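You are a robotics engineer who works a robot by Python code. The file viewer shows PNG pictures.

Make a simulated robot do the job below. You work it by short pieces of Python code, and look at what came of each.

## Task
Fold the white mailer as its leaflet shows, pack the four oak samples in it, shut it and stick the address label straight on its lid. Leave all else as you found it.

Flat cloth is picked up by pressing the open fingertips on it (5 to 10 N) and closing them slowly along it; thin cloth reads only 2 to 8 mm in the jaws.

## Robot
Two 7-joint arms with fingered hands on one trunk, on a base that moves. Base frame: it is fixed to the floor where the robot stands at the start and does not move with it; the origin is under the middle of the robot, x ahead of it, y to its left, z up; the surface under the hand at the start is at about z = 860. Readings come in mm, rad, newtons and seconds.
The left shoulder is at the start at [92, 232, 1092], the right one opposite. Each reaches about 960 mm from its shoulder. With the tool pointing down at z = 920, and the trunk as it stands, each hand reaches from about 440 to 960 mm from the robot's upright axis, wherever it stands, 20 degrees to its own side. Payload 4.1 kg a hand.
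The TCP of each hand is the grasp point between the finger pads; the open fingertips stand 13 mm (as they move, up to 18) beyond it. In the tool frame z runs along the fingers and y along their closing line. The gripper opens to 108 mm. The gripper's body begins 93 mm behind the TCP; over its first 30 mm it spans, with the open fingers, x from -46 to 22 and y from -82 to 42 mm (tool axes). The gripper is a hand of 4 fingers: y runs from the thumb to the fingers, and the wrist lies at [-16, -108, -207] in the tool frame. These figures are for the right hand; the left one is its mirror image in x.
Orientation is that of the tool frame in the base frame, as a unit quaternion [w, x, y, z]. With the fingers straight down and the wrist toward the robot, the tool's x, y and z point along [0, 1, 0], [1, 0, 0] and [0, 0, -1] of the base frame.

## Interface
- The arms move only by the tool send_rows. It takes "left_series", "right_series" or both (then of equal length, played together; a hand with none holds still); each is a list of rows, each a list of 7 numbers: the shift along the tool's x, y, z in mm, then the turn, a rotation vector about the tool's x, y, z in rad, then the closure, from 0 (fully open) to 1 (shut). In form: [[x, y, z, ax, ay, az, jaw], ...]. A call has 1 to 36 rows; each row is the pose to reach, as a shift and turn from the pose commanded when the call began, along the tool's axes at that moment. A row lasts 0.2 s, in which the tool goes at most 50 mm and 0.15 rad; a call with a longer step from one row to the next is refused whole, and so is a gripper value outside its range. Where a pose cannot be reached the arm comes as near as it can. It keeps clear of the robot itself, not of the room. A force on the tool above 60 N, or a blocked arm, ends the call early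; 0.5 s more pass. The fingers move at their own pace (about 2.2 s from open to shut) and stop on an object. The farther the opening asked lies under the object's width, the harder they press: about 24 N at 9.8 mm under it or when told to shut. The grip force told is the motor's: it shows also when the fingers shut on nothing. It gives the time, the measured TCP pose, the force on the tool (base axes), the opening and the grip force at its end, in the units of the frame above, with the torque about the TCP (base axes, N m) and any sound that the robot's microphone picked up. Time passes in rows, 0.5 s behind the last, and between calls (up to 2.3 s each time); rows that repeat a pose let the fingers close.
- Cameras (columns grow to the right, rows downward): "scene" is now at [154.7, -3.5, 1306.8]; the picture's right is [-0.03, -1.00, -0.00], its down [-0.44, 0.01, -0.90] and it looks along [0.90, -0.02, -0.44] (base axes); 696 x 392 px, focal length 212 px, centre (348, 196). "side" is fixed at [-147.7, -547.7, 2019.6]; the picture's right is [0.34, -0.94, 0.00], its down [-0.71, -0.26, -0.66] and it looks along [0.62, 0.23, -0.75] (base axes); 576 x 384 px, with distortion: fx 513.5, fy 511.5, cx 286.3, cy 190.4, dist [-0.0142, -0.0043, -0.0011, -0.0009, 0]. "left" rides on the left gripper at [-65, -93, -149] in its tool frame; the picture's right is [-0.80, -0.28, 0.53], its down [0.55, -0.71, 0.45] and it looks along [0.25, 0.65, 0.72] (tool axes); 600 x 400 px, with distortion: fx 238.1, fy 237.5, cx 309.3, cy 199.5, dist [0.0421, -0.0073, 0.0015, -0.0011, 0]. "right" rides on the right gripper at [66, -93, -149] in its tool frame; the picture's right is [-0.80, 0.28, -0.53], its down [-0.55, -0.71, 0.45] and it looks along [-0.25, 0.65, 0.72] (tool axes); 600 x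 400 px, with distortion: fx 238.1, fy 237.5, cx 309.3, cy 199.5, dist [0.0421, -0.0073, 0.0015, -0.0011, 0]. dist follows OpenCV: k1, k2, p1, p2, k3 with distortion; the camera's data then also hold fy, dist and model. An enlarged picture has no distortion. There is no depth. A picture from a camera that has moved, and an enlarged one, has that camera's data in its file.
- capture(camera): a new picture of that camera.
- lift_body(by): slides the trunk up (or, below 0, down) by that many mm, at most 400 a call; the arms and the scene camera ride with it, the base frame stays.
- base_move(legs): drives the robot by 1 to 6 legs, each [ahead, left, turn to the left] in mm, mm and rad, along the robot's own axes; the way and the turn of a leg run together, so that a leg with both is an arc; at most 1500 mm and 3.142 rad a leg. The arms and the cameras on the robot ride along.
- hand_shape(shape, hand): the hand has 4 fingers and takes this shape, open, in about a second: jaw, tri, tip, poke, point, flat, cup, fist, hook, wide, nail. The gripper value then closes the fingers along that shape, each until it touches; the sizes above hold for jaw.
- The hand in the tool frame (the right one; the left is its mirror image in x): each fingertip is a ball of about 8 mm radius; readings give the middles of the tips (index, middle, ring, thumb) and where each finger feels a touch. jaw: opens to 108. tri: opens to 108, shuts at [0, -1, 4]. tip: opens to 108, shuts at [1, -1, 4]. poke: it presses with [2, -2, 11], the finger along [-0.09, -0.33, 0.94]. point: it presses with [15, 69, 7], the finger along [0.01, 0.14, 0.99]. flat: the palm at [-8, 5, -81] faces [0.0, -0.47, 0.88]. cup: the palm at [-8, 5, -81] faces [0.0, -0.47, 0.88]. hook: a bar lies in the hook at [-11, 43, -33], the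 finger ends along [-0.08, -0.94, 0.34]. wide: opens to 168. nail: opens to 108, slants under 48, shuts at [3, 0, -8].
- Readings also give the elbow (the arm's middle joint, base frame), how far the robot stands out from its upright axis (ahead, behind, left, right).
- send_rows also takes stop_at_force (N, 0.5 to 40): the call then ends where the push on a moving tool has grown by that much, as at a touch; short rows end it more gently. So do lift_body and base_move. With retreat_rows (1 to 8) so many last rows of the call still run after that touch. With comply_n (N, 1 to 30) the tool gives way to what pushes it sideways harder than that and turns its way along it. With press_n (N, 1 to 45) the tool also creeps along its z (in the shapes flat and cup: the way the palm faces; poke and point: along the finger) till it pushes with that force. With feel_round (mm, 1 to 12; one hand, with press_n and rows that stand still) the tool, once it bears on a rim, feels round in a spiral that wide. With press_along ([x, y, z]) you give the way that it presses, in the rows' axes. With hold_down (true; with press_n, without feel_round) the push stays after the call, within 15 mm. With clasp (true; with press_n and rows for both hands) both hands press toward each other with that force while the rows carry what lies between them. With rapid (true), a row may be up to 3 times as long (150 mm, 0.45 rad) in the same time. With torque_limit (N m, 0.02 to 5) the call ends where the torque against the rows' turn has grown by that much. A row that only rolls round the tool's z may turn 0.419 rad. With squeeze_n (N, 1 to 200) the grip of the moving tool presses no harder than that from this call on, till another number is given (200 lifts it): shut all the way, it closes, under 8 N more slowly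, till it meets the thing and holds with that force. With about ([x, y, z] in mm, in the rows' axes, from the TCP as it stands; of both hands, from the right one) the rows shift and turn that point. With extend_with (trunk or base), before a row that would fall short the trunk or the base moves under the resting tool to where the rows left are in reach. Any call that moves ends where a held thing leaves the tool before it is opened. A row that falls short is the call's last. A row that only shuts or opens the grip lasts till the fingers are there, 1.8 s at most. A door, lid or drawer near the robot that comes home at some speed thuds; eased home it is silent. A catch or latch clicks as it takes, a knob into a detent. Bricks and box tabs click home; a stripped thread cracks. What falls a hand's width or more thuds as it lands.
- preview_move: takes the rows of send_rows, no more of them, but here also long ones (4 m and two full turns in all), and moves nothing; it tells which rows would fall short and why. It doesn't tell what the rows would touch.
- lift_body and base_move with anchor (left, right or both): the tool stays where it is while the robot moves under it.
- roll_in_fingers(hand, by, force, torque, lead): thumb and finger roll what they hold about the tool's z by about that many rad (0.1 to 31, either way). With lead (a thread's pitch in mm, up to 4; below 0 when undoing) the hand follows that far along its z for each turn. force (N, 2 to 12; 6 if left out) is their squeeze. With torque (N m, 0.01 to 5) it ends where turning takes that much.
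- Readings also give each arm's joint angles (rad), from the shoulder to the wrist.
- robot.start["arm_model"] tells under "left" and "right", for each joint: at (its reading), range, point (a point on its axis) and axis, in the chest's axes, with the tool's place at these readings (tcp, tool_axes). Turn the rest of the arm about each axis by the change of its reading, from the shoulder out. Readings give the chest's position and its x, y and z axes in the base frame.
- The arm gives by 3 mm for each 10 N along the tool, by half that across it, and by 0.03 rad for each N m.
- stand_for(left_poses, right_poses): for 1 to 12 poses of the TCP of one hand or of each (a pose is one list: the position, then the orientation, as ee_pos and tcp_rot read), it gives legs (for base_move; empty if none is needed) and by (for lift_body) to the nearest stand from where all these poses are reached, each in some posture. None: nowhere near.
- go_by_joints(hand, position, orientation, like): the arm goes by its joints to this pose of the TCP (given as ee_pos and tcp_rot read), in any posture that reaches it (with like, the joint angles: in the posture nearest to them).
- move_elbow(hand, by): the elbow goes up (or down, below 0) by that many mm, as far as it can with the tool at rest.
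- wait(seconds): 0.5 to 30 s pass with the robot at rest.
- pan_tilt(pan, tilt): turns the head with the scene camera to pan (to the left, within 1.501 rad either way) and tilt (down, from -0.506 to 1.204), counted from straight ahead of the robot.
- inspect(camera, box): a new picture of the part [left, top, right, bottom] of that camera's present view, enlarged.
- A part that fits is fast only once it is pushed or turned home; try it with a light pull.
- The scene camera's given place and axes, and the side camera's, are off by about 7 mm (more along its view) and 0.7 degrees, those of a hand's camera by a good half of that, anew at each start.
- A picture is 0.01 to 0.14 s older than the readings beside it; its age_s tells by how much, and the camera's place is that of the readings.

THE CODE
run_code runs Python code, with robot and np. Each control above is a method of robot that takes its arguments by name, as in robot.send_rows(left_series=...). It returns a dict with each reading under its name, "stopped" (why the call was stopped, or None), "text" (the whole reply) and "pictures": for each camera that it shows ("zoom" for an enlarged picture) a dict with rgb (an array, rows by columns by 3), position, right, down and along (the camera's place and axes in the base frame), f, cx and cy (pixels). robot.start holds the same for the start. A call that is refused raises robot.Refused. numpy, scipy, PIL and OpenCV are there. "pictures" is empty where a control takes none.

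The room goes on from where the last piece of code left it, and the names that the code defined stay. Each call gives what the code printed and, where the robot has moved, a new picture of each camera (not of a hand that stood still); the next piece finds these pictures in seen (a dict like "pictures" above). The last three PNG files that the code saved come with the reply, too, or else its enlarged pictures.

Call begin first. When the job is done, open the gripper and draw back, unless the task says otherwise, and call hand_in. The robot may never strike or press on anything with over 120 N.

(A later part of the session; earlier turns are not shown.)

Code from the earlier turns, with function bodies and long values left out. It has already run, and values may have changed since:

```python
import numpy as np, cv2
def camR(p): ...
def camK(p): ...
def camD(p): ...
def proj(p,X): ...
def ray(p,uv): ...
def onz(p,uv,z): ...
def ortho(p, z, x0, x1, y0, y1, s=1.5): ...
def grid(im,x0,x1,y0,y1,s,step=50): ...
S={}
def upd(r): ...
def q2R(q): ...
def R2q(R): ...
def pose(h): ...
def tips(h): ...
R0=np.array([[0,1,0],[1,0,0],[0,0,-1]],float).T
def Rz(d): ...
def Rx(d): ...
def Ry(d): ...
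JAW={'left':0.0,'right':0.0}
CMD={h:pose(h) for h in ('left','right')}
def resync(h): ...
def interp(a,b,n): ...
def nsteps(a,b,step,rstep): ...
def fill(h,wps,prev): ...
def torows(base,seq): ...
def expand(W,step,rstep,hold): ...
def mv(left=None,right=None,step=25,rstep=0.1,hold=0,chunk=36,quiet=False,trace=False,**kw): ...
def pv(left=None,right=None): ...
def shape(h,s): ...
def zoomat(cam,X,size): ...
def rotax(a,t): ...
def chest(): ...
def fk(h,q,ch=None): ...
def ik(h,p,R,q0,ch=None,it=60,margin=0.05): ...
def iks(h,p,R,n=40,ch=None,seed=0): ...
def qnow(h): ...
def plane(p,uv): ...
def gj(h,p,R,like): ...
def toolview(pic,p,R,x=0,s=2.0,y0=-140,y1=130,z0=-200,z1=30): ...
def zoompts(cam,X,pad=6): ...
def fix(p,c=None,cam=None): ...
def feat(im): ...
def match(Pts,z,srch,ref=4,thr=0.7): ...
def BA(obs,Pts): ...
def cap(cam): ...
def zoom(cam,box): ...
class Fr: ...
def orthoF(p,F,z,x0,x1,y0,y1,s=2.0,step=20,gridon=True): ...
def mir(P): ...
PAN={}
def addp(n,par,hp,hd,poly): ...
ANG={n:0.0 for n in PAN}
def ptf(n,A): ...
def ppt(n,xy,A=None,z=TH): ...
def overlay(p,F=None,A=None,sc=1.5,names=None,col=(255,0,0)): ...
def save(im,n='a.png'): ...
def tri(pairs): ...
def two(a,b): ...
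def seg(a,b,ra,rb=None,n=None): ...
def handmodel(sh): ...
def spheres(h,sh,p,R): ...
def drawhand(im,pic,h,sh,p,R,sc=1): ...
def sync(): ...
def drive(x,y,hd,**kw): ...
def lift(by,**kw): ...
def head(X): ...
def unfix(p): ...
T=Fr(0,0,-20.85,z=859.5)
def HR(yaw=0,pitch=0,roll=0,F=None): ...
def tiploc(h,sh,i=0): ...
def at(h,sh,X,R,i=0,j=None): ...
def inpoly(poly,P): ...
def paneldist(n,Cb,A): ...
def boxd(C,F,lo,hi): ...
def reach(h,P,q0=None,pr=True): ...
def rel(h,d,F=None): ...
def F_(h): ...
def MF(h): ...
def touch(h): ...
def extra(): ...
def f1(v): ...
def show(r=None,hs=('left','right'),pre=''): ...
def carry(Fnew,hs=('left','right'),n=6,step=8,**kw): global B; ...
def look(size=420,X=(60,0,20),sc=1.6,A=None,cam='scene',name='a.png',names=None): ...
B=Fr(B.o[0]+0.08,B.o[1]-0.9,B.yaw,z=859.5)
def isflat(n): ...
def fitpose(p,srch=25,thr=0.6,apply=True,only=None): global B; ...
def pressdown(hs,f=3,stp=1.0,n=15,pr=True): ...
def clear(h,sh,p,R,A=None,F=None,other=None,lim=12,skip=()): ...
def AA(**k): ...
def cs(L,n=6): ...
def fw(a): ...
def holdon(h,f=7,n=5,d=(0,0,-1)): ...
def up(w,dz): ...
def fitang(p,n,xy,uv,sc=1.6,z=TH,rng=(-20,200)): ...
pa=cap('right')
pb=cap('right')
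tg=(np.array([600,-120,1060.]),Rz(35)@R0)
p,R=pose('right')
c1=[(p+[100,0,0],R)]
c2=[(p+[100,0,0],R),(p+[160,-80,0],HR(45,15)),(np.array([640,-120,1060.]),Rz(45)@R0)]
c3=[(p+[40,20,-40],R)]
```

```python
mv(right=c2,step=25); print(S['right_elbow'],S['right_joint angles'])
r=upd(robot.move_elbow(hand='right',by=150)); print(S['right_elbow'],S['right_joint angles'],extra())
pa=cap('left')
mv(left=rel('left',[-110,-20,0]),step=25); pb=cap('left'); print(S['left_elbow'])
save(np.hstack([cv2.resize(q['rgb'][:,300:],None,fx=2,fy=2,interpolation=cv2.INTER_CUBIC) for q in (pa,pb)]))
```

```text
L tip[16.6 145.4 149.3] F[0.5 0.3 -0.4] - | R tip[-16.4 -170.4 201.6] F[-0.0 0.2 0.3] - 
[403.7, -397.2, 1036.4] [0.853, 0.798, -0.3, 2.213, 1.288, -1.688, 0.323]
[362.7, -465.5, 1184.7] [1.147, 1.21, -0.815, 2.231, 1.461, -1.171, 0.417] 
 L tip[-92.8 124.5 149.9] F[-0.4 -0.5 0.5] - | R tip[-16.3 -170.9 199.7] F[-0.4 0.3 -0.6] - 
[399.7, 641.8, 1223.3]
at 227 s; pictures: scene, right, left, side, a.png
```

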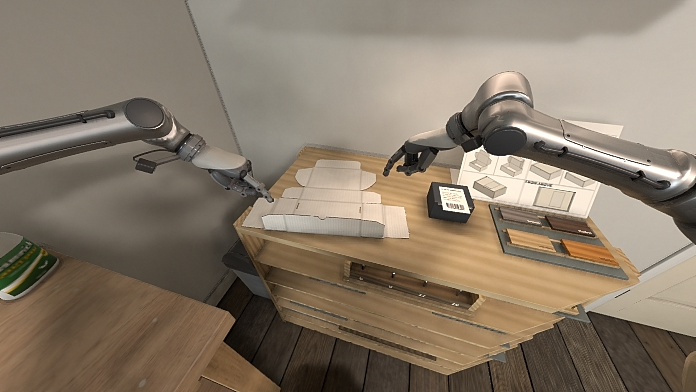

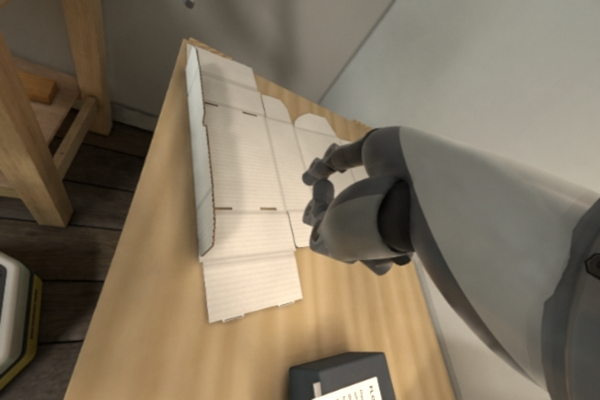

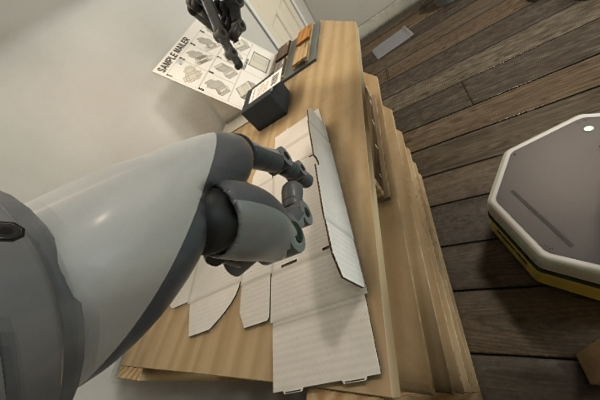

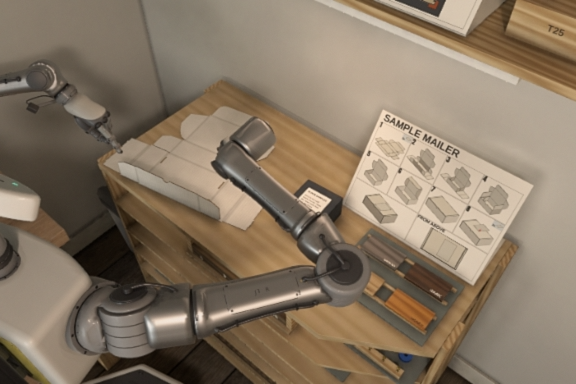

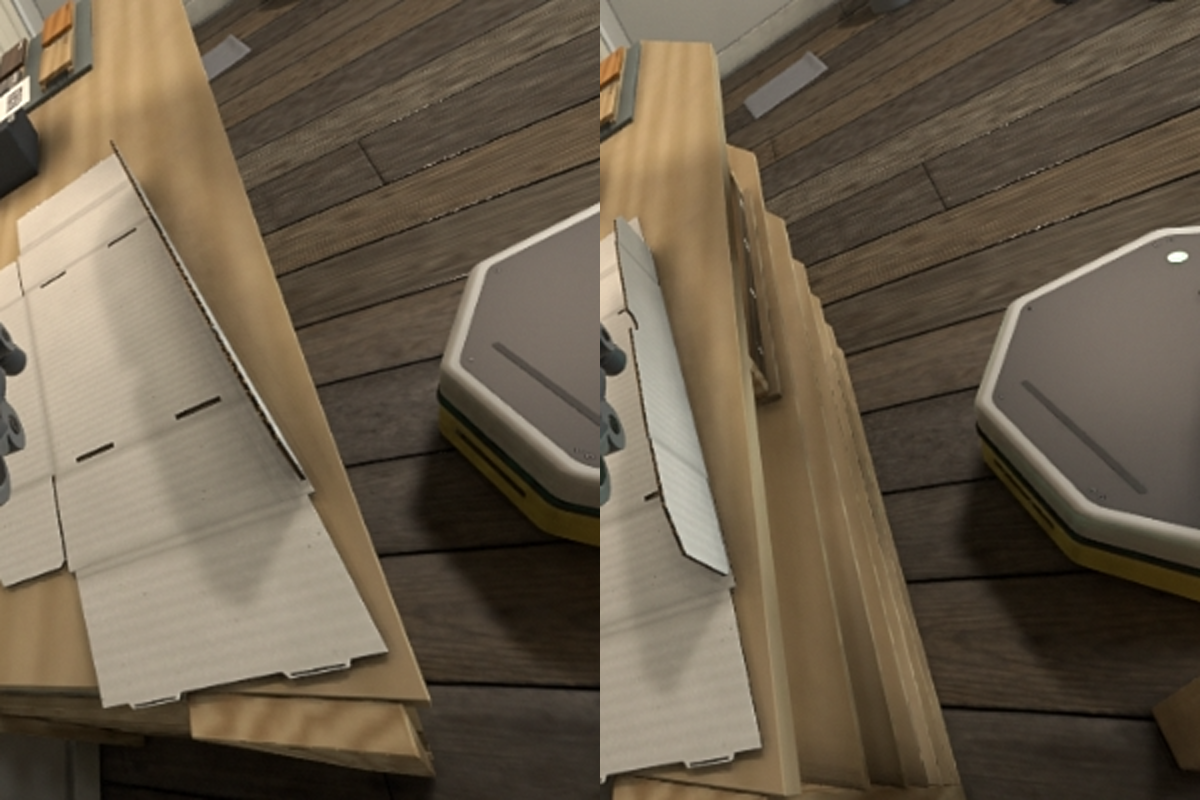

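```python
x,y,H=S['robot x, y, heading']; RB=Fr(x,y,np.degrees(H),z=0)
for a,b in [((472,268),(1010,303)),((441,385),(976,412)),((545,535),(1083,567)),((441,432),(984,458))]:
    X=tri([(pa,[300+a[0]/2,a[1]/2]),(pb,[300+(b[0]-600)/2,b[1]/2])]); print(f1(RB.inv(X)),f1(T.inv(X)))
for uv in [(1155,712),(1180,762)]: print('leg',f1(T.inv(onz(pb,[[300+(uv[0]-600)/2,uv[1]/2]],0)[0])))
print('robot',f1(T.inv(RB.o)))
```

```text
[93.8 -274.8 224.2] [208.5 -124.6 -635.3]
[246.6 -125.5 167.0] [315.2 60.5 -692.5]
[236.9 102.5 -49.1] [244.3 277.4 -908.6]
[255.2 -108.1 17.4] [318.8 79.6 -842.1]
leg [249.6 498.5 -859.5]
leg [249.1 555.7 -859.5]
robot [43.9 114.6 -859.5]
at 227 s; pictures: none, as the robot has not moved
```

```python
def chestat(x,y,hd,z): return np.array([x,y,0])+Rz(hd)@[2,3,z], Rz(hd)
def seat(h,sh,R,A,n,xy,names,i=0,gap=0.0,F=None):
    # put fingertip i at panel point xy, then back off along the outer normal till the hand just touches the named panels
    F=F or B; Rn,t=ptf(n,A); nrm=F.R@Rn@np.array([0,0,-1.]); p=F(ppt(n,(xy[0],xy[1],0),A)[0])-R@tiploc(h,sh,i)
    lo=60.
    for k in range(40):
        C,r,tg=spheres(h,sh,p+nrm*lo,R); Cb=F.inv(C); d=min((paneldist(m,Cb,A)-r).min() for m in names)-gap
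        if abs(d)<0.1: break
        lo-=min(d,10)
    return (p+nrm*lo,R,None)
def reach(h,P,q0=None,pr=True,ch=None):
    q=qnow(h) if q0 is None else np.array(q0); out=[]; prev=CMD[h]+(0,) if q0 is None else (P[0][0],P[0][1],0)
    for w in P:
        w=(w[0],w[1],0)
        for s in interp(prev,w,nsteps(prev,w,60,0.3)): q,e,er,pts=ik(h,s[0],s[1],q,ch)
        prev=w; out.append((e,er,q,pts[3]))
        if pr: print('   ik',round(e,1),round(er,2),np.round(q,2),'elbow T',np.round(T.inv(pts[3])),'wrist T',np.round(T.inv(pts[5])))
    return out
t=T(140,150,0); CH=chestat(t[0],t[1],-2,1170)
def bw(a,y=None):
    A=AA(back=a); r=np.interp(a,[20,45,70],[100,90,88])
    R=HR(np.interp(a,[25,60,90,130],[-90,-95,-103,-100]),np.interp(a,[20,90,130],[28,15,10]),np.interp(a,[20,60,100],[20,20,10]))
    return seat('left','flat',R,A,'lid',(74.5+r,np.interp(a,[20,60,90],[85,70,40]) if y is None else y),['lid','back','dustL','beL'])
hold=at('right','point',B(10,-10,10),HR(85,5)); hold2=at('right','point',B(-25,-100,10),HR(90,12))
P=[]
for a in (22,35,50,70,90,110,125,135):
    w=bw(a); P.append(w); A=AA(back=a); hh=hold if a<=90 else hold2
    print(a,cs(clear('left','flat',*w[:2],A=A,other=('right','point',*hh[:2]),lim=8),8),' || ',cs(clear('right','point',*hh[:2],A=A,lim=15,skip=('tip0','f0'))))
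_=reach('left',P,q0=qnow('left'),ch=CH)
_=reach('right',[hold,hold2],q0=qnow('right'),ch=CH)
pin=(B(-70,75,52),HR(0,0,25)); print(cs(clear('right','tip.7',*pin,lim=20)))
_=reach('right',[pin,up(pin,70)],q0=qnow('right'),ch=CH)
```

```text
22 th/table:-14.0 tip3/table:-8.5 f1/dustL:0.0 tip0/table:0.9 f2/dustL:2.1 f0/table:2.8 tip1/table:4.0 f0/dustL:7.0  ||  
35 th/table:-4.1 tip3/table:-3.1 f1/dustL:0.0 f0/dustL:4.1 f2/dustL:6.3 palm/dustL:8.0  ||  
50 f0/dustL:0.1 f1/dustL:0.8 palm/dustL:3.8  ||  
70 palm/dustL:0.0 f0/dustL:6.2  ||  
90 tip0/lid:-0.0 f0/lid:1.5 palm/dustL:5.9 f0/dustL:7.2  ||  palm/lid:4.8 wrist/dustR:7.2 palm/dustR:7.6 f2/lid:8.1 f2/back:9.7
110 tip0/lid:0.0 f0/lid:3.4 tip3/lid:4.5 tip3/back:6.3  ||  palm/dustR:5.0 f2/dustR:5.6 th/soR:12.6 tip3/soR:13.6
125 tip0/lid:0.0 tip3/lid:1.8 f0/lid:4.5 tip3/back:4.5 tip3/dustL:5.5 th/dustL:6.4 th/back:7.7 th/lid:7.8  ||  palm/dustR:-6.4 f1/dustR:-4.7 f2/dustR:0.7 f2/beR:3.7 th/soR:12.6 tip3/soR:13.6
135 tip0/lid:0.0 tip3/lid:0.3 tip3/back:3.6 tip3/dustL:3.8 th/dustL:4.6 f0/lid:5.1 th/back:5.9 th/lid:6.3  ||  palm/dustR:-13.4 f1/dustR:-8.8 f2/beR:-4.2 tip2/beR:5.7 f2/dustR:8.9 th/soR:12.6
   ik 0.0 0.0 [ 0.96  0.66 -0.79  0.89  2.27 -1.12 -1.8 ] elbow T [386. 663. 172.] wrist T [706. 732.  70.]
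   ik 0.1 0.0 [ 0.97  0.72 -0.83  1.02  2.25 -1.08 -1.72] elbow T [377. 678. 186.] wrist T [706. 725. 101.]
   ik 0.0 0.0 [ 1.    0.78 -0.87  1.15  2.23 -1.06 -1.64] elbow T [368. 694. 203.] wrist T [703. 715. 135.]
   ik 0.0 0.0 [ 1.06  0.82 -0.92  1.24  2.21 -1.11 -1.56] elbow T [371. 701. 228.] wrist T [710. 696. 178.]
   ik 0.1 0.0 [ 1.11  0.87 -0.98  1.39  2.2  -1.17 -1.45] elbow T [369. 709. 251.] wrist T [706. 663. 211.]
   ik 0.0 0.0 [ 1.11  0.95 -1.02  1.56  2.17 -1.11 -1.33] elbow T [346. 727. 262.] wrist T [678. 651. 220.]
   ik 0.0 0.0 [ 1.09  1.01 -1.05  1.68  2.13 -1.04 -1.26] elbow T [326. 739. 268.] wrist T [652. 642. 220.]
   ik 0.0 0.0 [ 1.07  1.04 -1.07  1.74  2.11 -1.   -1.24] elbow T [316. 744. 268.] wrist T [638. 638. 214.]
   ik 0.0 0.0 [ 0.92  0.89 -1.07  2.11  1.26 -0.89 -0.05] elbow T [ 633. -180.  197.] wrist T [702. 157. 201.]
   ik 0.2 0.0 [ 0.77  1.15 -0.99  2.2   1.58 -0.72 -0.44] elbow T [ 587. -274.  221.] wrist T [706.  46. 176.]
f1/front:0.4 f2/front:0.4 tip1/front:0.9 tip2/front:0.9 tip3/front:14.1 tip0/front:14.3
   ik 0.0 0.0 [ 0.94  0.34 -1.27  2.26  0.27 -1.78  2.02] elbow T [611.  11. 108.] wrist T [467. 292. 233.]
   ik 0.0 0.0 [ 1.04  0.31 -1.13  2.32  0.43 -1.92  2.01] elbow T [626.  38. 141.] wrist T [467. 292. 303.]
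at 227 s; pictures: none, as the robot has not moved
```

```python
def mind(h,sh,p,R,As,skip=(),F=None,skipn=()):
    F=F or B; C,r,t=spheres(h,sh,p,R); k=~np.isin(t,skip); Cb=F.inv(C); m=1e9
    for A in As:
        for n in PAN:
            if n in skipn: continue
            kk=k if n in ('base','soL','soR') else np.ones(len(k),bool)
            m=min(m,(paneldist(n,Cb[kk],A)-r[kk]).min())
    return m
rs=np.random.RandomState(0); res=[]
As=[AA(back=135),AA(back=110)]
for i in range(1500):
    sh=['point','poke'][i%2]; x=rs.uniform(-45,-20); y=rs.uniform(-108,-40); yw=rs.uniform(30,110); pt=rs.uniform(-5,25); rl=rs.uniform(-35,15)
    w=at('right',sh,B(x,y,10.5),HR(yw,pt,rl))
    res.append((mind('right',sh,*w[:2],As,skip=('tip0','f0'),skipn=('siL','stL','feL','beL','tuck')),sh,x,y,yw,pt,rl))
res.sort(reverse=True)
for r_ in res[:14]: print(r_[1],f1((r_[0],)+r_[2:]))
```

```text
point [-0.2 -36.2 -91.6 77.6 22.9 1.0]
point [-0.3 -23.3 -97.3 67.4 21.8 1.5]
point [-1.1 -38.8 -101.9 106.0 24.8 -16.3]
point [-1.4 -23.2 -92.6 75.0 25.0 1.4]
point [-2.0 -38.0 -101.3 70.1 22.7 -4.1]
point [-2.4 -21.2 -96.2 68.1 21.6 0.5]
point [-2.9 -20.3 -99.9 62.4 17.6 -5.3]
point [-3.0 -22.6 -83.0 64.9 21.8 5.3]
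point [-3.1 -23.3 -88.0 64.8 18.9 -1.1]
point [-3.1 -34.0 -101.5 58.9 20.2 13.7]
point [-3.3 -43.0 -75.9 79.2 23.2 11.1]
point [-3.4 -25.4 -94.3 65.8 16.6 -0.7]
point [-3.5 -25.3 -100.4 97.4 18.5 -24.1]
point [-3.6 -33.6 -103.2 93.6 19.2 1.1]
at 227 s; pictures: none, as the robot has not moved
```

```python
mv(left=[(B(-40,230,230),HR(-60,0))],step=30,quiet=True)
t=T(140,150,0); drive(t[0],t[1],-2)
head(B(0,0,0))
p=zoomat('scene',B(60,0,0),380); fitpose(p); ANG['front']=95
shape('left','flat'); shape('right','tip')
print(S['left_fingertips'],S['left_elbow'],S['right_elbow'])
for R_ in (HR(0,0,25),HR(0,5,35),HR(0,0,0)):
    pin=(B(-69.5,80,58),R_); print(cs(clear('right','tip.7',*pin,lim=20))); _=reach('right',[up(pin,100),pin])
save(overlay(p))
```

```text
base [180.0, 96.6, -0.04] None 
fit 19 of 19 shift [0.5 1.3] turn -0.36
[[-11.3, 104.1, -26.5], [12.5, 114.4, -21.1], [35.4, 104.3, -25.0], [-13.3, 52.9, -29.7]] [479.6, 646.6, 1262.8] [494.8, -450.3, 1183.9]
f1/front:6.3 f2/front:6.3 tip1/front:6.8 tip2/front:6.9 tip3/front:14.1 tip0/front:14.3
   ik 0.0 0.0 [ 1.24  0.39 -1.16  2.35  0.62 -1.87  2.18] elbow T [658.  43. 218.] wrist T [467. 299. 339.]
   ik 0.0 0.0 [ 1.09  0.4  -1.37  2.27  0.37 -1.72  2.19] elbow T [641.  18. 161.] wrist T [467. 299. 239.]
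f2/front:-1.8 tip2/front:-1.2 f1/front:1.7 tip1/front:2.2 tip3/front:13.5 tip0/front:14.2
   ik 0.1 0.0 [ 1.07  0.39 -1.17  2.4   0.31 -1.81  2.12] elbow T [639.  21. 158.] wrist T [459. 267. 308.]
   ik 0.0 0.0 [ 0.92  0.42 -1.36  2.29  0.07 -1.62  2.14] elbow T [614. -16. 106.] wrist T [459. 267. 208.]
tip3/front:14.1 f1/front:14.3 tip0/front:14.3 tip1/front:14.8
   ik 0.0 0.0 [ 1.58  0.33 -1.28  2.17  1.06 -1.95  2.18] elbow T [654. 109. 339.] wrist T [450. 383. 365.]
   ik 0.0 0.0 [ 1.46  0.29 -1.48  2.13  0.86 -1.86  2.22] elbow T [651. 107. 280.] wrist T [450. 383. 265.]
at 234 s; pictures: scene, right, left, side, a.png
```

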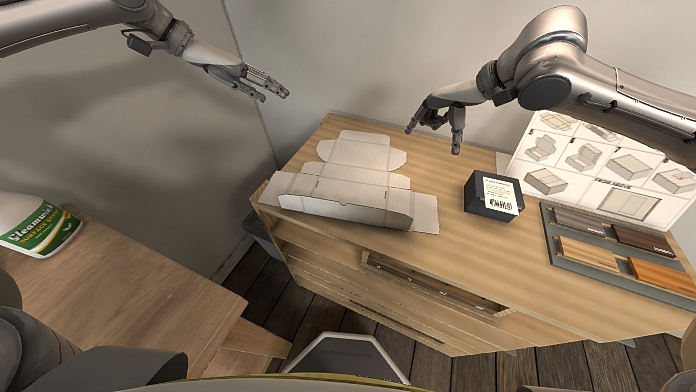

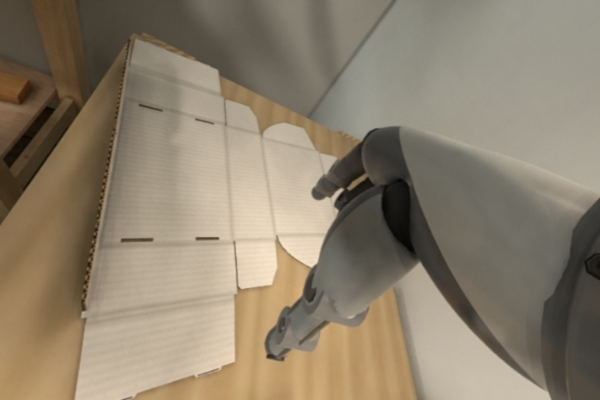

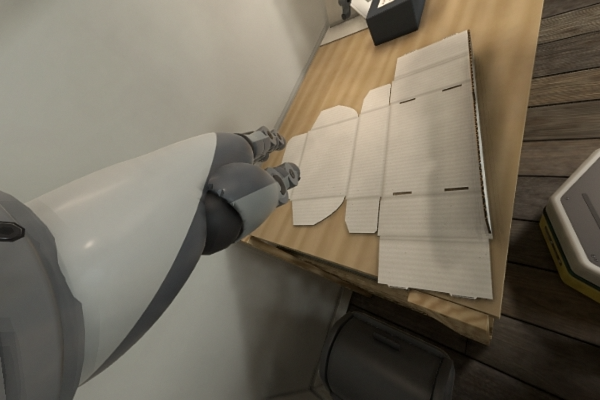

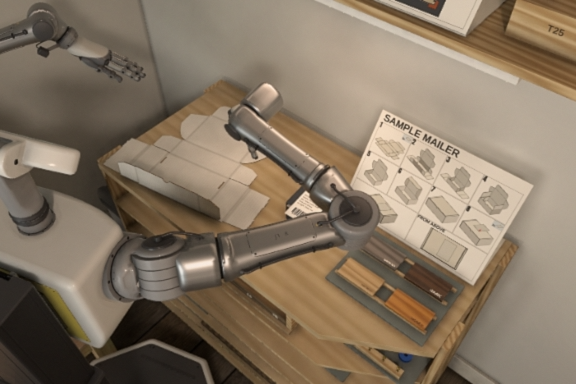

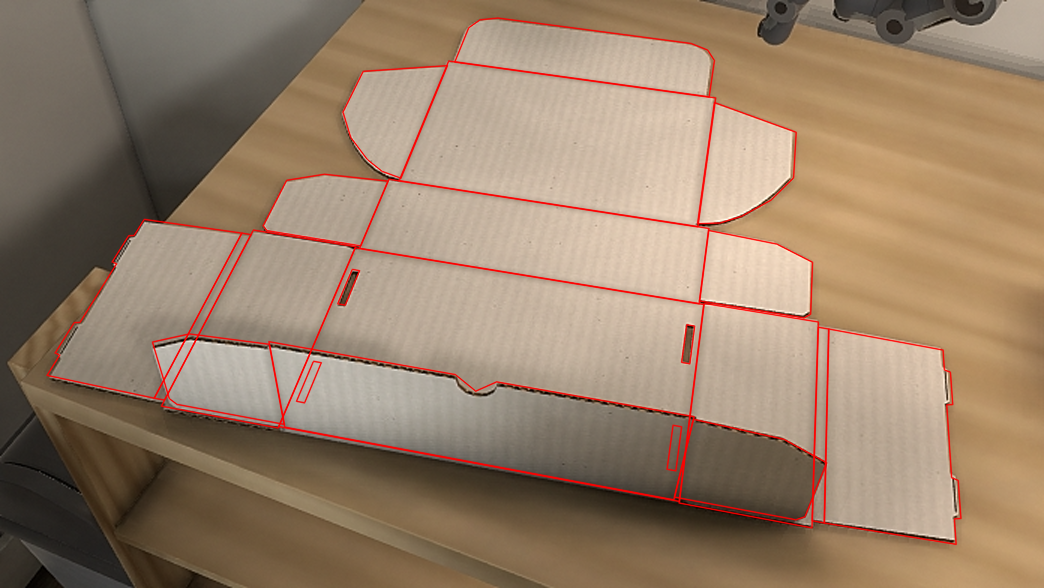

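```python
def go(h,P,step=30,rstep=0.1,**kw):
    P=P if isinstance(P,list) else [P]
    rows=torows(CMD[h],fill(h,P,(CMD[h][0],CMD[h][1],JAW[h]))); t=robot.preview_move(**{h+'_series':rows})['text']
    if 'every row is in reach' not in t: print('PREVIEW',t); raise RuntimeError('not reachable')
    return mv(**{h:P},step=step,rstep=rstep,**kw)
def elb(): print('elbows T',np.round(T.inv(S['left_elbow'])),np.round(T.inv(S['right_elbow'])),qnow('left'),qnow('right'))
Rp=HR(5,0,12); pin=(B(-69.5,75,55),Rp,0.6)
go('right',[up(pin,110),up(pin,40)],hold=2); elb()
go('right',[pin],step=10,hold=2)
mv(right=[(None,None,1.0)],hold=6,squeeze_n=10); print(S['right_fingertips'])
p=zoomat('scene',B(0,60,30),300); save(overlay(p))
```

```text
L tip[89.0 184.4 256.3] F[0.1 -0.1 0.2] - | R tip[-39.1 77.7 92.0] F[-0.0 0.0 0.1] - w41.7 g0.1 
elbows T [217. 775. 401.] [668.  54. 282.] [ 1.346  1.426 -1.035  1.869  2.032 -1.108 -0.386] [ 1.412  0.428 -1.424  2.286  0.73  -1.74   2.211]
 L tip[88.8 184.4 256.3] F[0.2 0.3 -0.1] - | R tip[-40.6 77.9 50.9] F[0.0 0.5 0.1] - w41.7 g0.1 
 L tip[89.1 184.5 256.3] F[0.0 -0.0 -0.0] - | R tip[-64.5 78.8 51.6] F[-0.0 -0.2 -0.1] [[2.6, 0.3, 3.6], -, -, [0.9, -3.1, 3.0]] w0.2 g9.9 
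[[2.6, 4.6, 3.5], [-9.2, -4.3, -63.4], [-27.0, -4.8, -70.5], [1.6, -8.6, 2.7]]
at 241 s; pictures: scene, right, side, a.png
```

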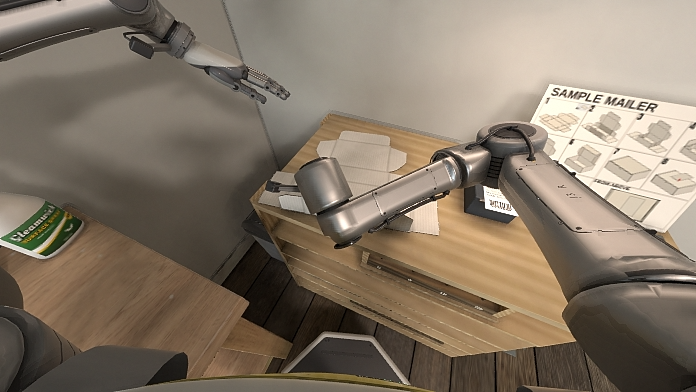

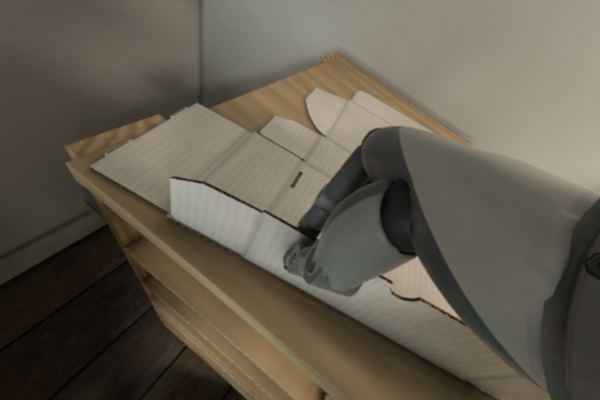

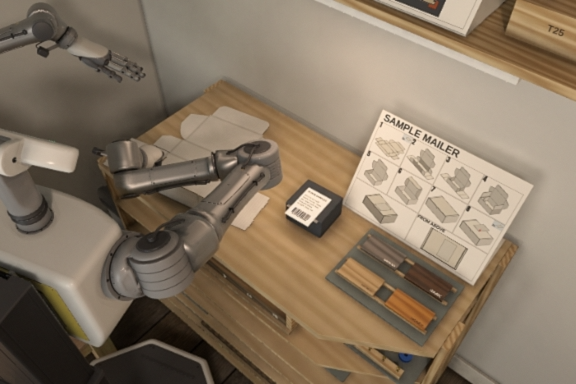

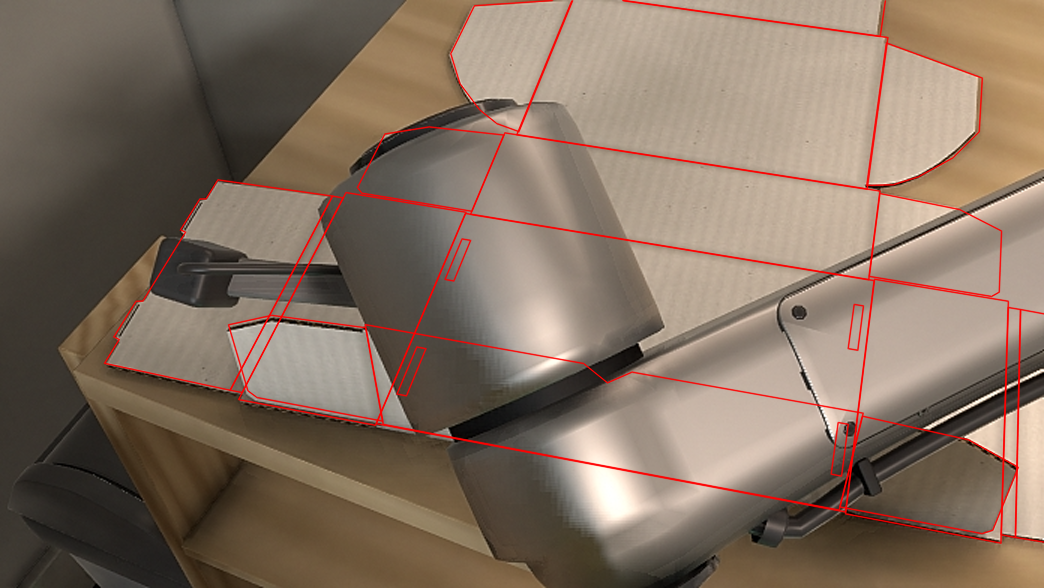

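```python
def rotabout(w,P,d,deg):
    d=np.array(d,float); d/=np.linalg.norm(d); Q=rotax(d,np.radians(deg)); return (Q@(w[0]-P)+P,Q@w[1])+tuple(w[2:])
g0=CMD['right']; ax=B.R@np.array([281,174,0.]); pv0=B(69,-264,0)
go('right',[rotabout(g0,pv0,ax,a) for a in (3,6,9,11.5)],step=8,hold=2)
Rl=HR(-90,15); wl=at('left','flat',B(188,215,19),Rl)
print(cs(clear('left','flat',*wl[:2],lim=15))); _=reach('left',[up(wl,100),wl,at('left','flat',B(188,85,19),Rl)])
go('left',[up((wl[0]+B.R@[0,30,0],Rl),160),up(wl,50),wl],hold=2); elb()
p=zoomat('scene',B(150,130,30),260); save(p['rgb'])
```

```text
L tip[89.0 184.5 256.2] F[0.2 -0.2 0.0] - | R tip[-55.7 64.0 123.6] F[-0.1 -0.3 -0.4] [[3.1, -0.3, 4.5], -, -, [-0.4, -3.0, 3.2]] w0.2 g9.8 
tip1/table:4.0 tip2/table:4.1 f2/table:10.6 tip0/table:11.0 f1/table:11.5
   ik 35.4 0.02 [ 1.34  0.57 -0.33  0.27  1.55 -1.84 -1.7 ] elbow T [461. 626. 299.] wrist T [727. 837. 250.]
   ik 51.6 0.03 [ 1.22  0.53 -0.36  0.27  1.56 -1.75 -1.8 ] elbow T [455. 621. 249.] wrist T [716. 827. 158.]
   ik 10.7 0.0 [ 1.25  0.37 -0.38  0.27  1.58 -1.62 -1.7 ] elbow T [485. 566. 241.] wrist T [775. 723. 142.]
PREVIEW left hand would fall short: row 1, 2, 3 (row 1: the arm is stretched; short by 37.0 mm and 0.122 rad; no clear posture reaches the last pose from here; it does with the base 100.0 mm ahead and 0.0 to the left and the trunk moved by -150.0; it does with the tool turned by [0.297, -0.419, 0.105] rad about the base axes; with extend_with the robot looks for a place from which the rows are in reach)
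left fingertips at the last pose, as now bent (base frame): [[945.0, 287.0, 879.0], [967.0, 272.0, 876.0], [991.0, 278.0, 878.0], [951.0, 337.0, 869.0]]
Traceback (most recent call last):
  File "code44", line 8, in <module>
    go('left',[up((wl[0]+B.R@[0,30,0],Rl),160),up(wl,50),wl],hold=2); elb()
    ~~^^^^^^^^^^^^^^^^^^^^^^^^^^^^^^^^^^^^^^^^^^^^^^^^^^^^^^^^^^^^^^
  File "code43", line 5, in go
    if 'every row is in reach' not in t: print('PREVIEW',t); raise RuntimeError('not reachable')
                                                             ^^^^^^^^^^^^^^^^^^^^^^^^^^^^^^^^^^^
RuntimeError: not reachable
at 244 s; pictures: scene, right, side
```

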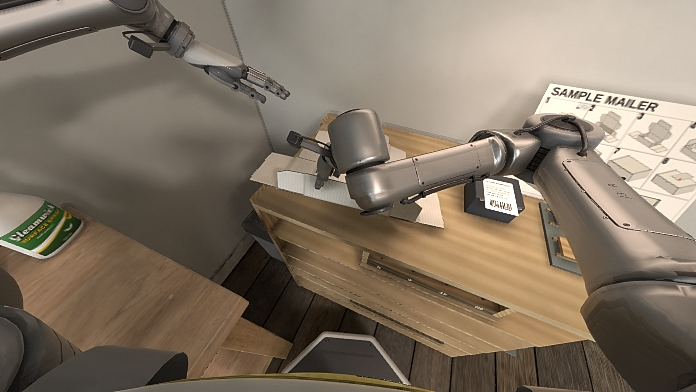

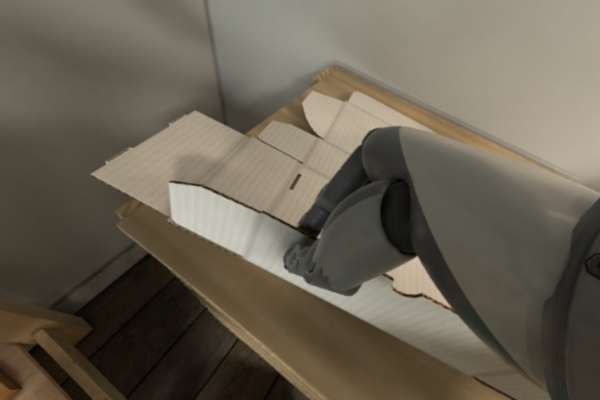

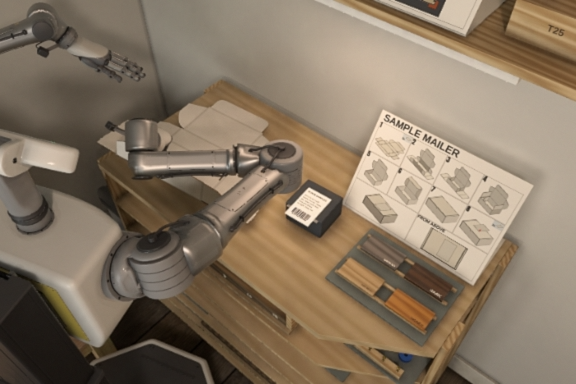

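```python
c,C=chest()
for dz in (0,-80):
  for yw in (-76,-68):
    Rl=HR(yw,15); dirv=np.array([np.cos(np.radians(yw)),np.sin(np.radians(yw)),0])
    e=np.array([197,88,21.]); P=[at('left','flat',B(e-dirv*105+[0,0,100]),Rl),at('left','flat',B(e-dirv*105),Rl),at('left','flat',B(e),Rl)]
    print(dz,yw); _=reach('left',P,q0=qnow('left'),ch=(c+[0,0,dz],C))
_=reach('right',[CMD['right']],q0=qnow('right'),ch=(c+[0,0,-80],C))
```

```text
0 -76
   ik 0.0 0.0 [ 1.17  0.93 -0.94  1.01  2.24 -1.31 -1.28] elbow T [359. 723. 277.] wrist T [687. 815. 241.]
   ik 0.1 0.0 [ 1.08  0.8  -0.94  0.84  2.2  -1.29 -1.45] elbow T [377. 698. 228.] wrist T [687. 815. 141.]
   ik 0.1 0.0 [ 1.11  0.72 -1.    0.97  2.16 -1.12 -1.29] elbow T [402. 675. 223.] wrist T [732. 720. 141.]
0 -68
   ik 0.0 0.0 [ 1.09  1.08 -0.97  1.34  2.22 -1.06 -1.08] elbow T [304. 755. 282.] wrist T [642. 795. 241.]
   ik 0.0 0.0 [ 0.98  0.98 -0.98  1.22  2.2  -1.01 -1.23] elbow T [315. 739. 229.] wrist T [642. 795. 141.]
   ik 0.0 0.0 [ 1.06  0.83 -1.06  1.23  2.11 -0.89 -1.08] elbow T [367. 705. 225.] wrist T [699. 707. 141.]
-80 -76
   ik 0.0 0.0 [ 1.26  0.98 -0.93  1.05  2.26 -1.37 -1.18] elbow T [356. 728. 236.] wrist T [687. 816. 241.]
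   ik 0.0 0.0 [ 1.14  0.91 -0.94  0.99  2.23 -1.3  -1.31] elbow T [362. 720. 187.] wrist T [687. 815. 141.]
   ik 0.0 0.0 [ 1.19  0.81 -1.    1.11  2.17 -1.14 -1.15] elbow T [393. 695. 184.] wrist T [732. 720. 141.]
-80 -68
   ik 0.0 0.0 [ 1.19  1.14 -0.95  1.37  2.24 -1.13 -0.98] elbow T [301. 758. 240.] wrist T [642. 795. 241.]
   ik 0.0 0.0 [ 1.06  1.07 -0.97  1.32  2.22 -1.05 -1.11] elbow T [306. 753. 192.] wrist T [642. 795. 141.]
   ik 0.0 0.0 [ 1.15  0.92 -1.05  1.34  2.12 -0.93 -0.95] elbow T [360. 721. 188.] wrist T [699. 707. 141.]
   ik 0.1 0.0 [ 1.47  0.61 -1.15  2.36  0.98 -1.62  2.18] elbow T [681.  -1. 253.] wrist T [506. 286. 320.]
at 244 s; pictures: none, as the robot has not moved
```

```python
yw=-76; Rl=HR(yw,15); dirv=np.array([np.cos(np.radians(yw)),np.sin(np.radians(yw)),0]); e=np.array([197,88,21.])
go('left',[at('left','flat',B(e-dirv*105+[0,0,140]),Rl),at('left','flat',B(e-dirv*105+[0,0,30]),Rl)],hold=2); elb()
go('left',[at('left','flat',B(e-dirv*105),Rl)],step=8,hold=2)
print(B.inv(tips('left')))
p=zoomat('scene',B(150,130,30),260); save(p['rgb'])
```

```text
L tip[174.9 191.5 51.4] F[0.2 -0.0 -0.2] - | R tip[-55.6 64.1 123.5] F[-0.0 -0.1 -0.3] [[2.8, 0.2, 4.1], -, -, [1.9, -3.0, 3.3]] w0.1 g9.7 
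elbows T [364. 710. 241.] [677.  -3. 277.] [ 1.075  0.855 -0.892  0.941  2.178 -1.29  -1.372] [ 1.346  0.571 -1.302  2.353  0.763 -1.585  2.201]
 L tip[174.1 192.4 21.3] F[-0.1 0.1 0.1] - | R tip[-55.7 64.1 123.5] F[-0.3 -0.1 -0.5] [[3.2, 0.0, 3.6], -, -, [0.7, -3.0, 2.5]] w0.1 g10.4 
[[174.108 192.436  21.341]
 [199.945 187.188  18.774]
 [219.554 203.187  19.847]
 [159.965 240.7    11.036]]
at 250 s; pictures: scene, left, side, a.png
```

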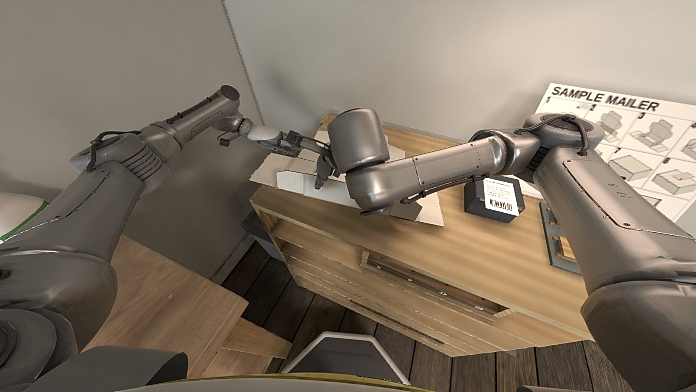

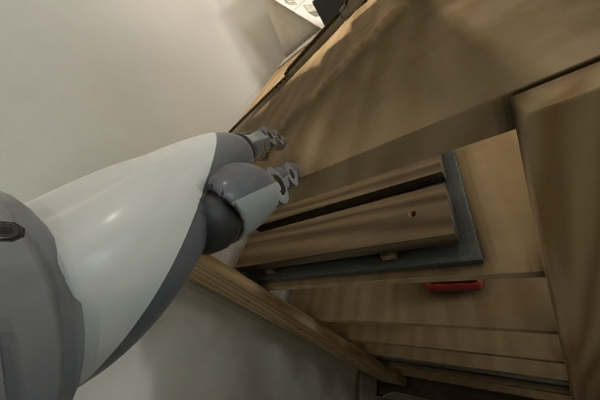

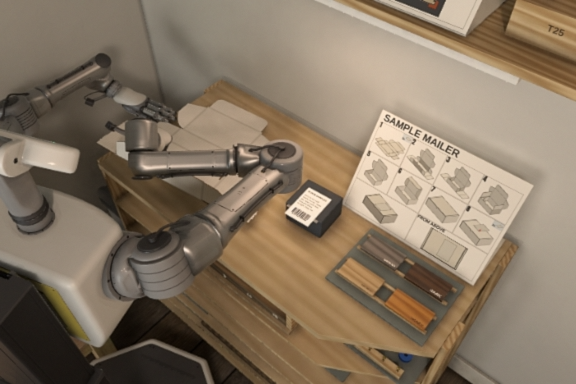

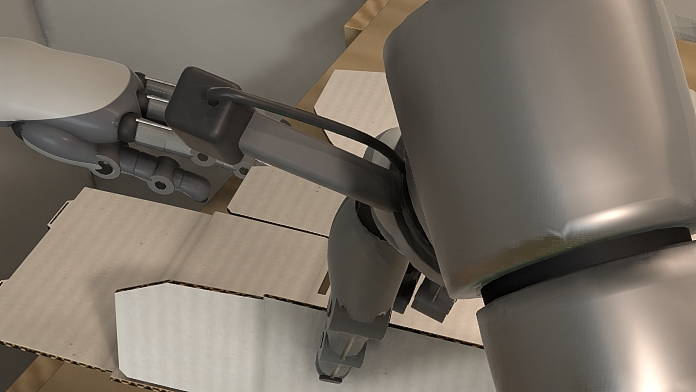

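```python
e=np.array([197,88,25.])
mv(left=[at('left','flat',B(e-dirv*100),Rl),at('left','flat',B(e),Rl)],step=6,hold=2,stop_at_force=3)
p1=zoomat('left',B(190,100,35),200)
mv(left=[at('left','flat',B(e+[0,0,9]),HR(yw,23))],step=4,rstep=0.04,hold=2)
p2=zoomat('side',B(100,60,35),350)
save(np.hstack([p1['rgb'][:384],p2['rgb'][:384]]))
```

```text
L tip[199.5 89.6 26.7] F[-0.1 -0.3 -0.6] [-, [11.1, 63.1, -78.7], -, -] | R tip[-55.5 63.9 123.6] F[0.1 -0.3 -0.2] [[4.3, 0.0, 4.2], -, -, [0.0, -2.7, 3.0]] w0.1 g9.4 
 L tip[200.0 89.0 34.6] F[-0.2 -0.0 -0.3] [-, [10.8, 83.5, -64.5], -, -] | R tip[-55.6 64.0 123.6] F[-0.5 -0.2 0.1] [[3.7, 0.2, 3.3], -, -, [0.2, -2.6, 3.1]] w0.4 g10.5
at 257 s; pictures: scene, left, side, a.png
```

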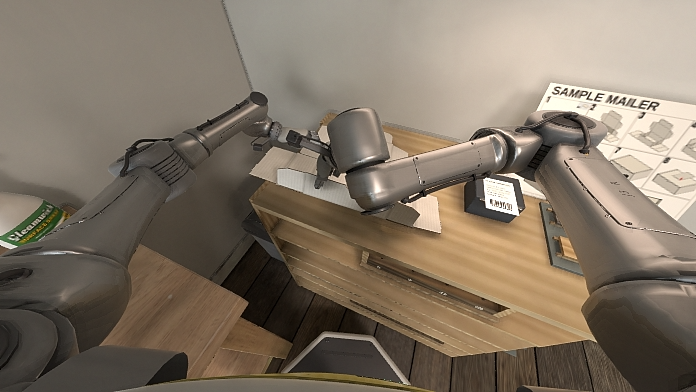

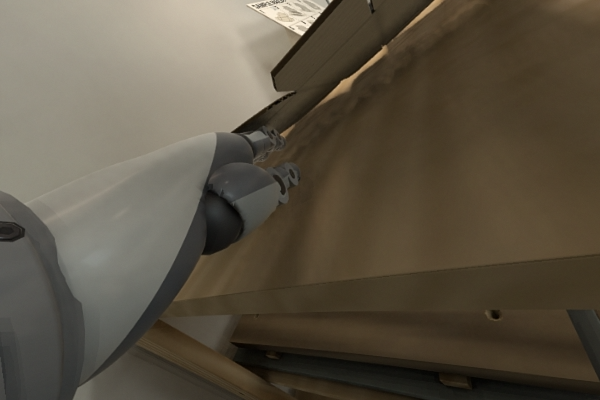

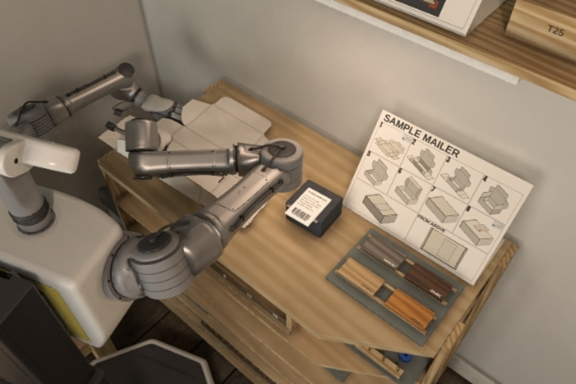

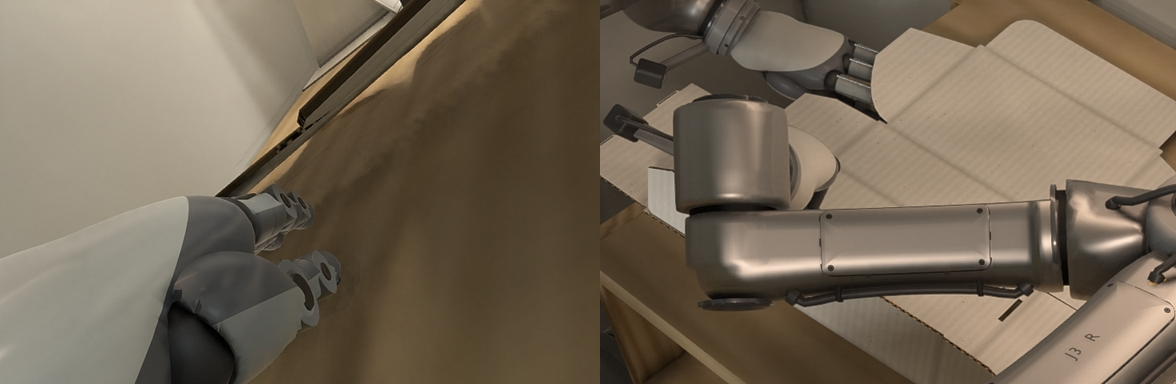

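```python
g1=(g0[0]+B.R@[-4,0,2],g0[1])
mv(right=[rotabout(g1,pv0,ax,a) for a in (9,6,3,0)],step=6,hold=2)
mv(right=[(None,None,0.6)],hold=3,quiet=True)
mv(right=[rel('right',[0,0,60])],step=15)
hold=at('right','point',B(0,-5,10),HR(85,5))
go('right',[(B(-30,-20,170),HR(45,0),0),up(hold,110)],quiet=True); shape('right','point'); elb()
p=zoomat('scene',B(80,0,30),380); save(overlay(p,A=AA(back=15)))
```

```text
L tip[198.8 88.5 35.0] F[0.0 0.0 -0.5] [[-14.6, 64.2, -73.8], -, -, -] | R tip[-68.3 79.7 53.9] F[0.3 -0.1 0.3] [[2.7, -0.5, 4.5], -, -, [0.6, -4.4, 2.4]] w0.0 g10.3 
 L tip[198.3 88.6 34.6] F[-0.8 -0.0 -0.8] [[-13.1, 63.6, -73.1], -, -, -] | R tip[-42.7 79.5 111.7] F[0.0 0.0 -0.4] - w42.7 g0.1 
elbows T [397. 670. 205.] [ 653. -180.  355.] [ 1.054  0.702 -0.876  0.93   2.217 -1.157 -1.381] [ 1.388  1.082 -1.346  2.232  1.471 -0.695  0.136]
at 270 s; pictures: scene, right, side, a.png
```

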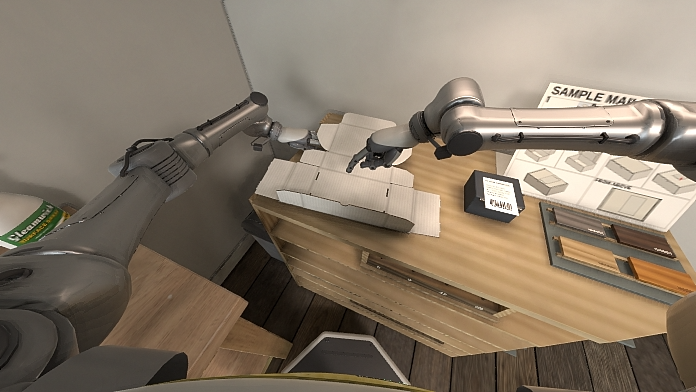

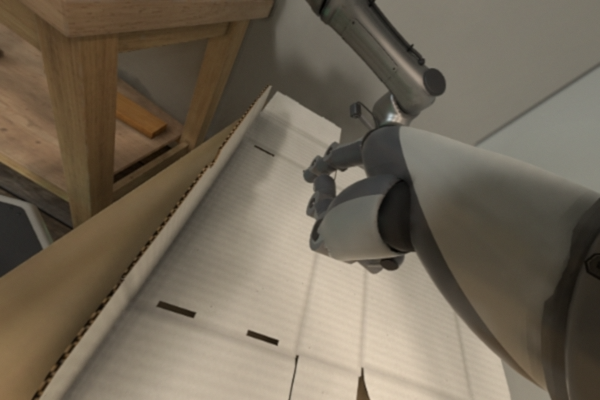

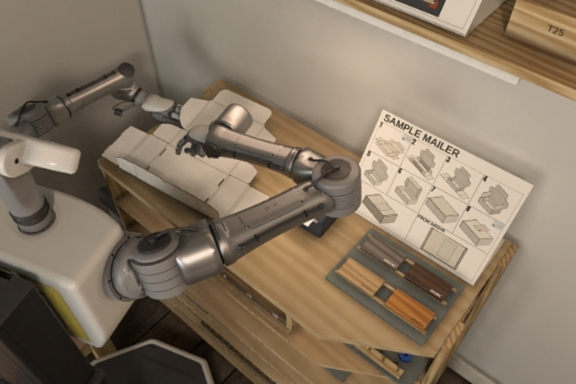

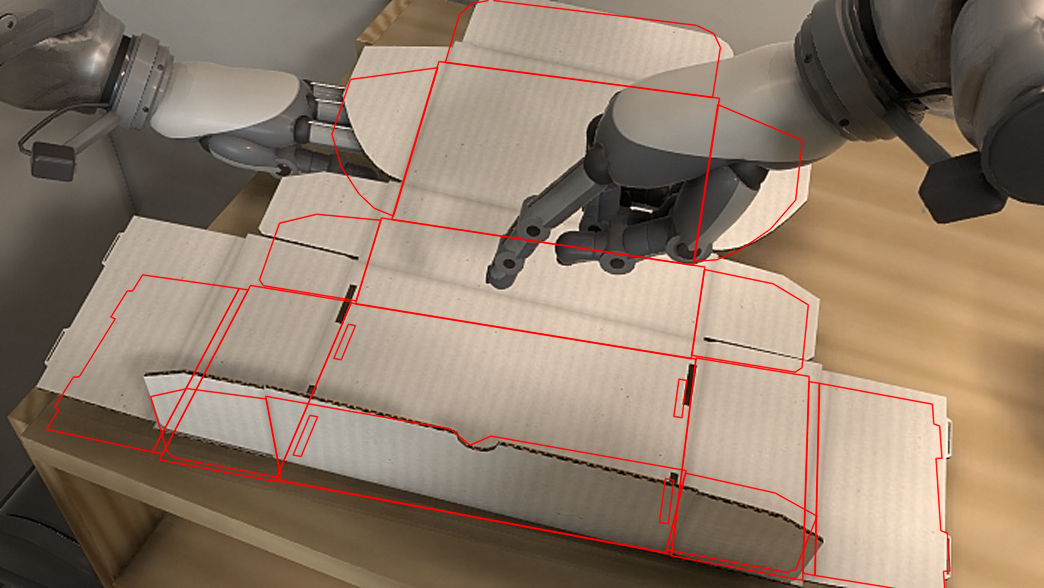

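```python
mv(right=[up(hold,35)],step=20,quiet=True)
mv(right=[up(hold,12)],step=4,hold=2)
mv(right=[up(hold,1)],step=3,hold=2)
holdon('right',20,n=10)
ANG['back']=24
p=zoomat('scene',B(80,0,30),380); fitpose(p); save(overlay(p))
```

```text
L tip[200.6 89.2 35.8] F[-0.1 -0.2 -0.8] [[-13.4, 64.9, -73.5], -, -, -] | R tip[3.2 -4.7 24.7] F[0.1 -0.0 2.1] [[12.4, 68.6, 4.7], -, -, -] 
 L tip[200.1 89.1 34.0] F[0.0 0.8 -2.7] [[-16.2, 77.5, -67.0], -, -, -] | R tip[2.3 -3.5 16.7] F[1.8 -0.4 7.1] [[12.8, 69.1, 4.8], -, -, -] 
hold L tip[200.0 87.0 36.5] F[0.1 1.2 -2.6] [[-15.7, 74.9, -64.2], -, -, -] | R tip[4.1 -3.2 7.3] F[2.1 -3.7 14.4] [[16.5, 70.0, 3.6], -, -, -] right_still pressing with: 20
fit 6 of 7 shift [1.6 -2.2] turn -1.79
at 278 s; pictures: scene, right, side, a.png
```

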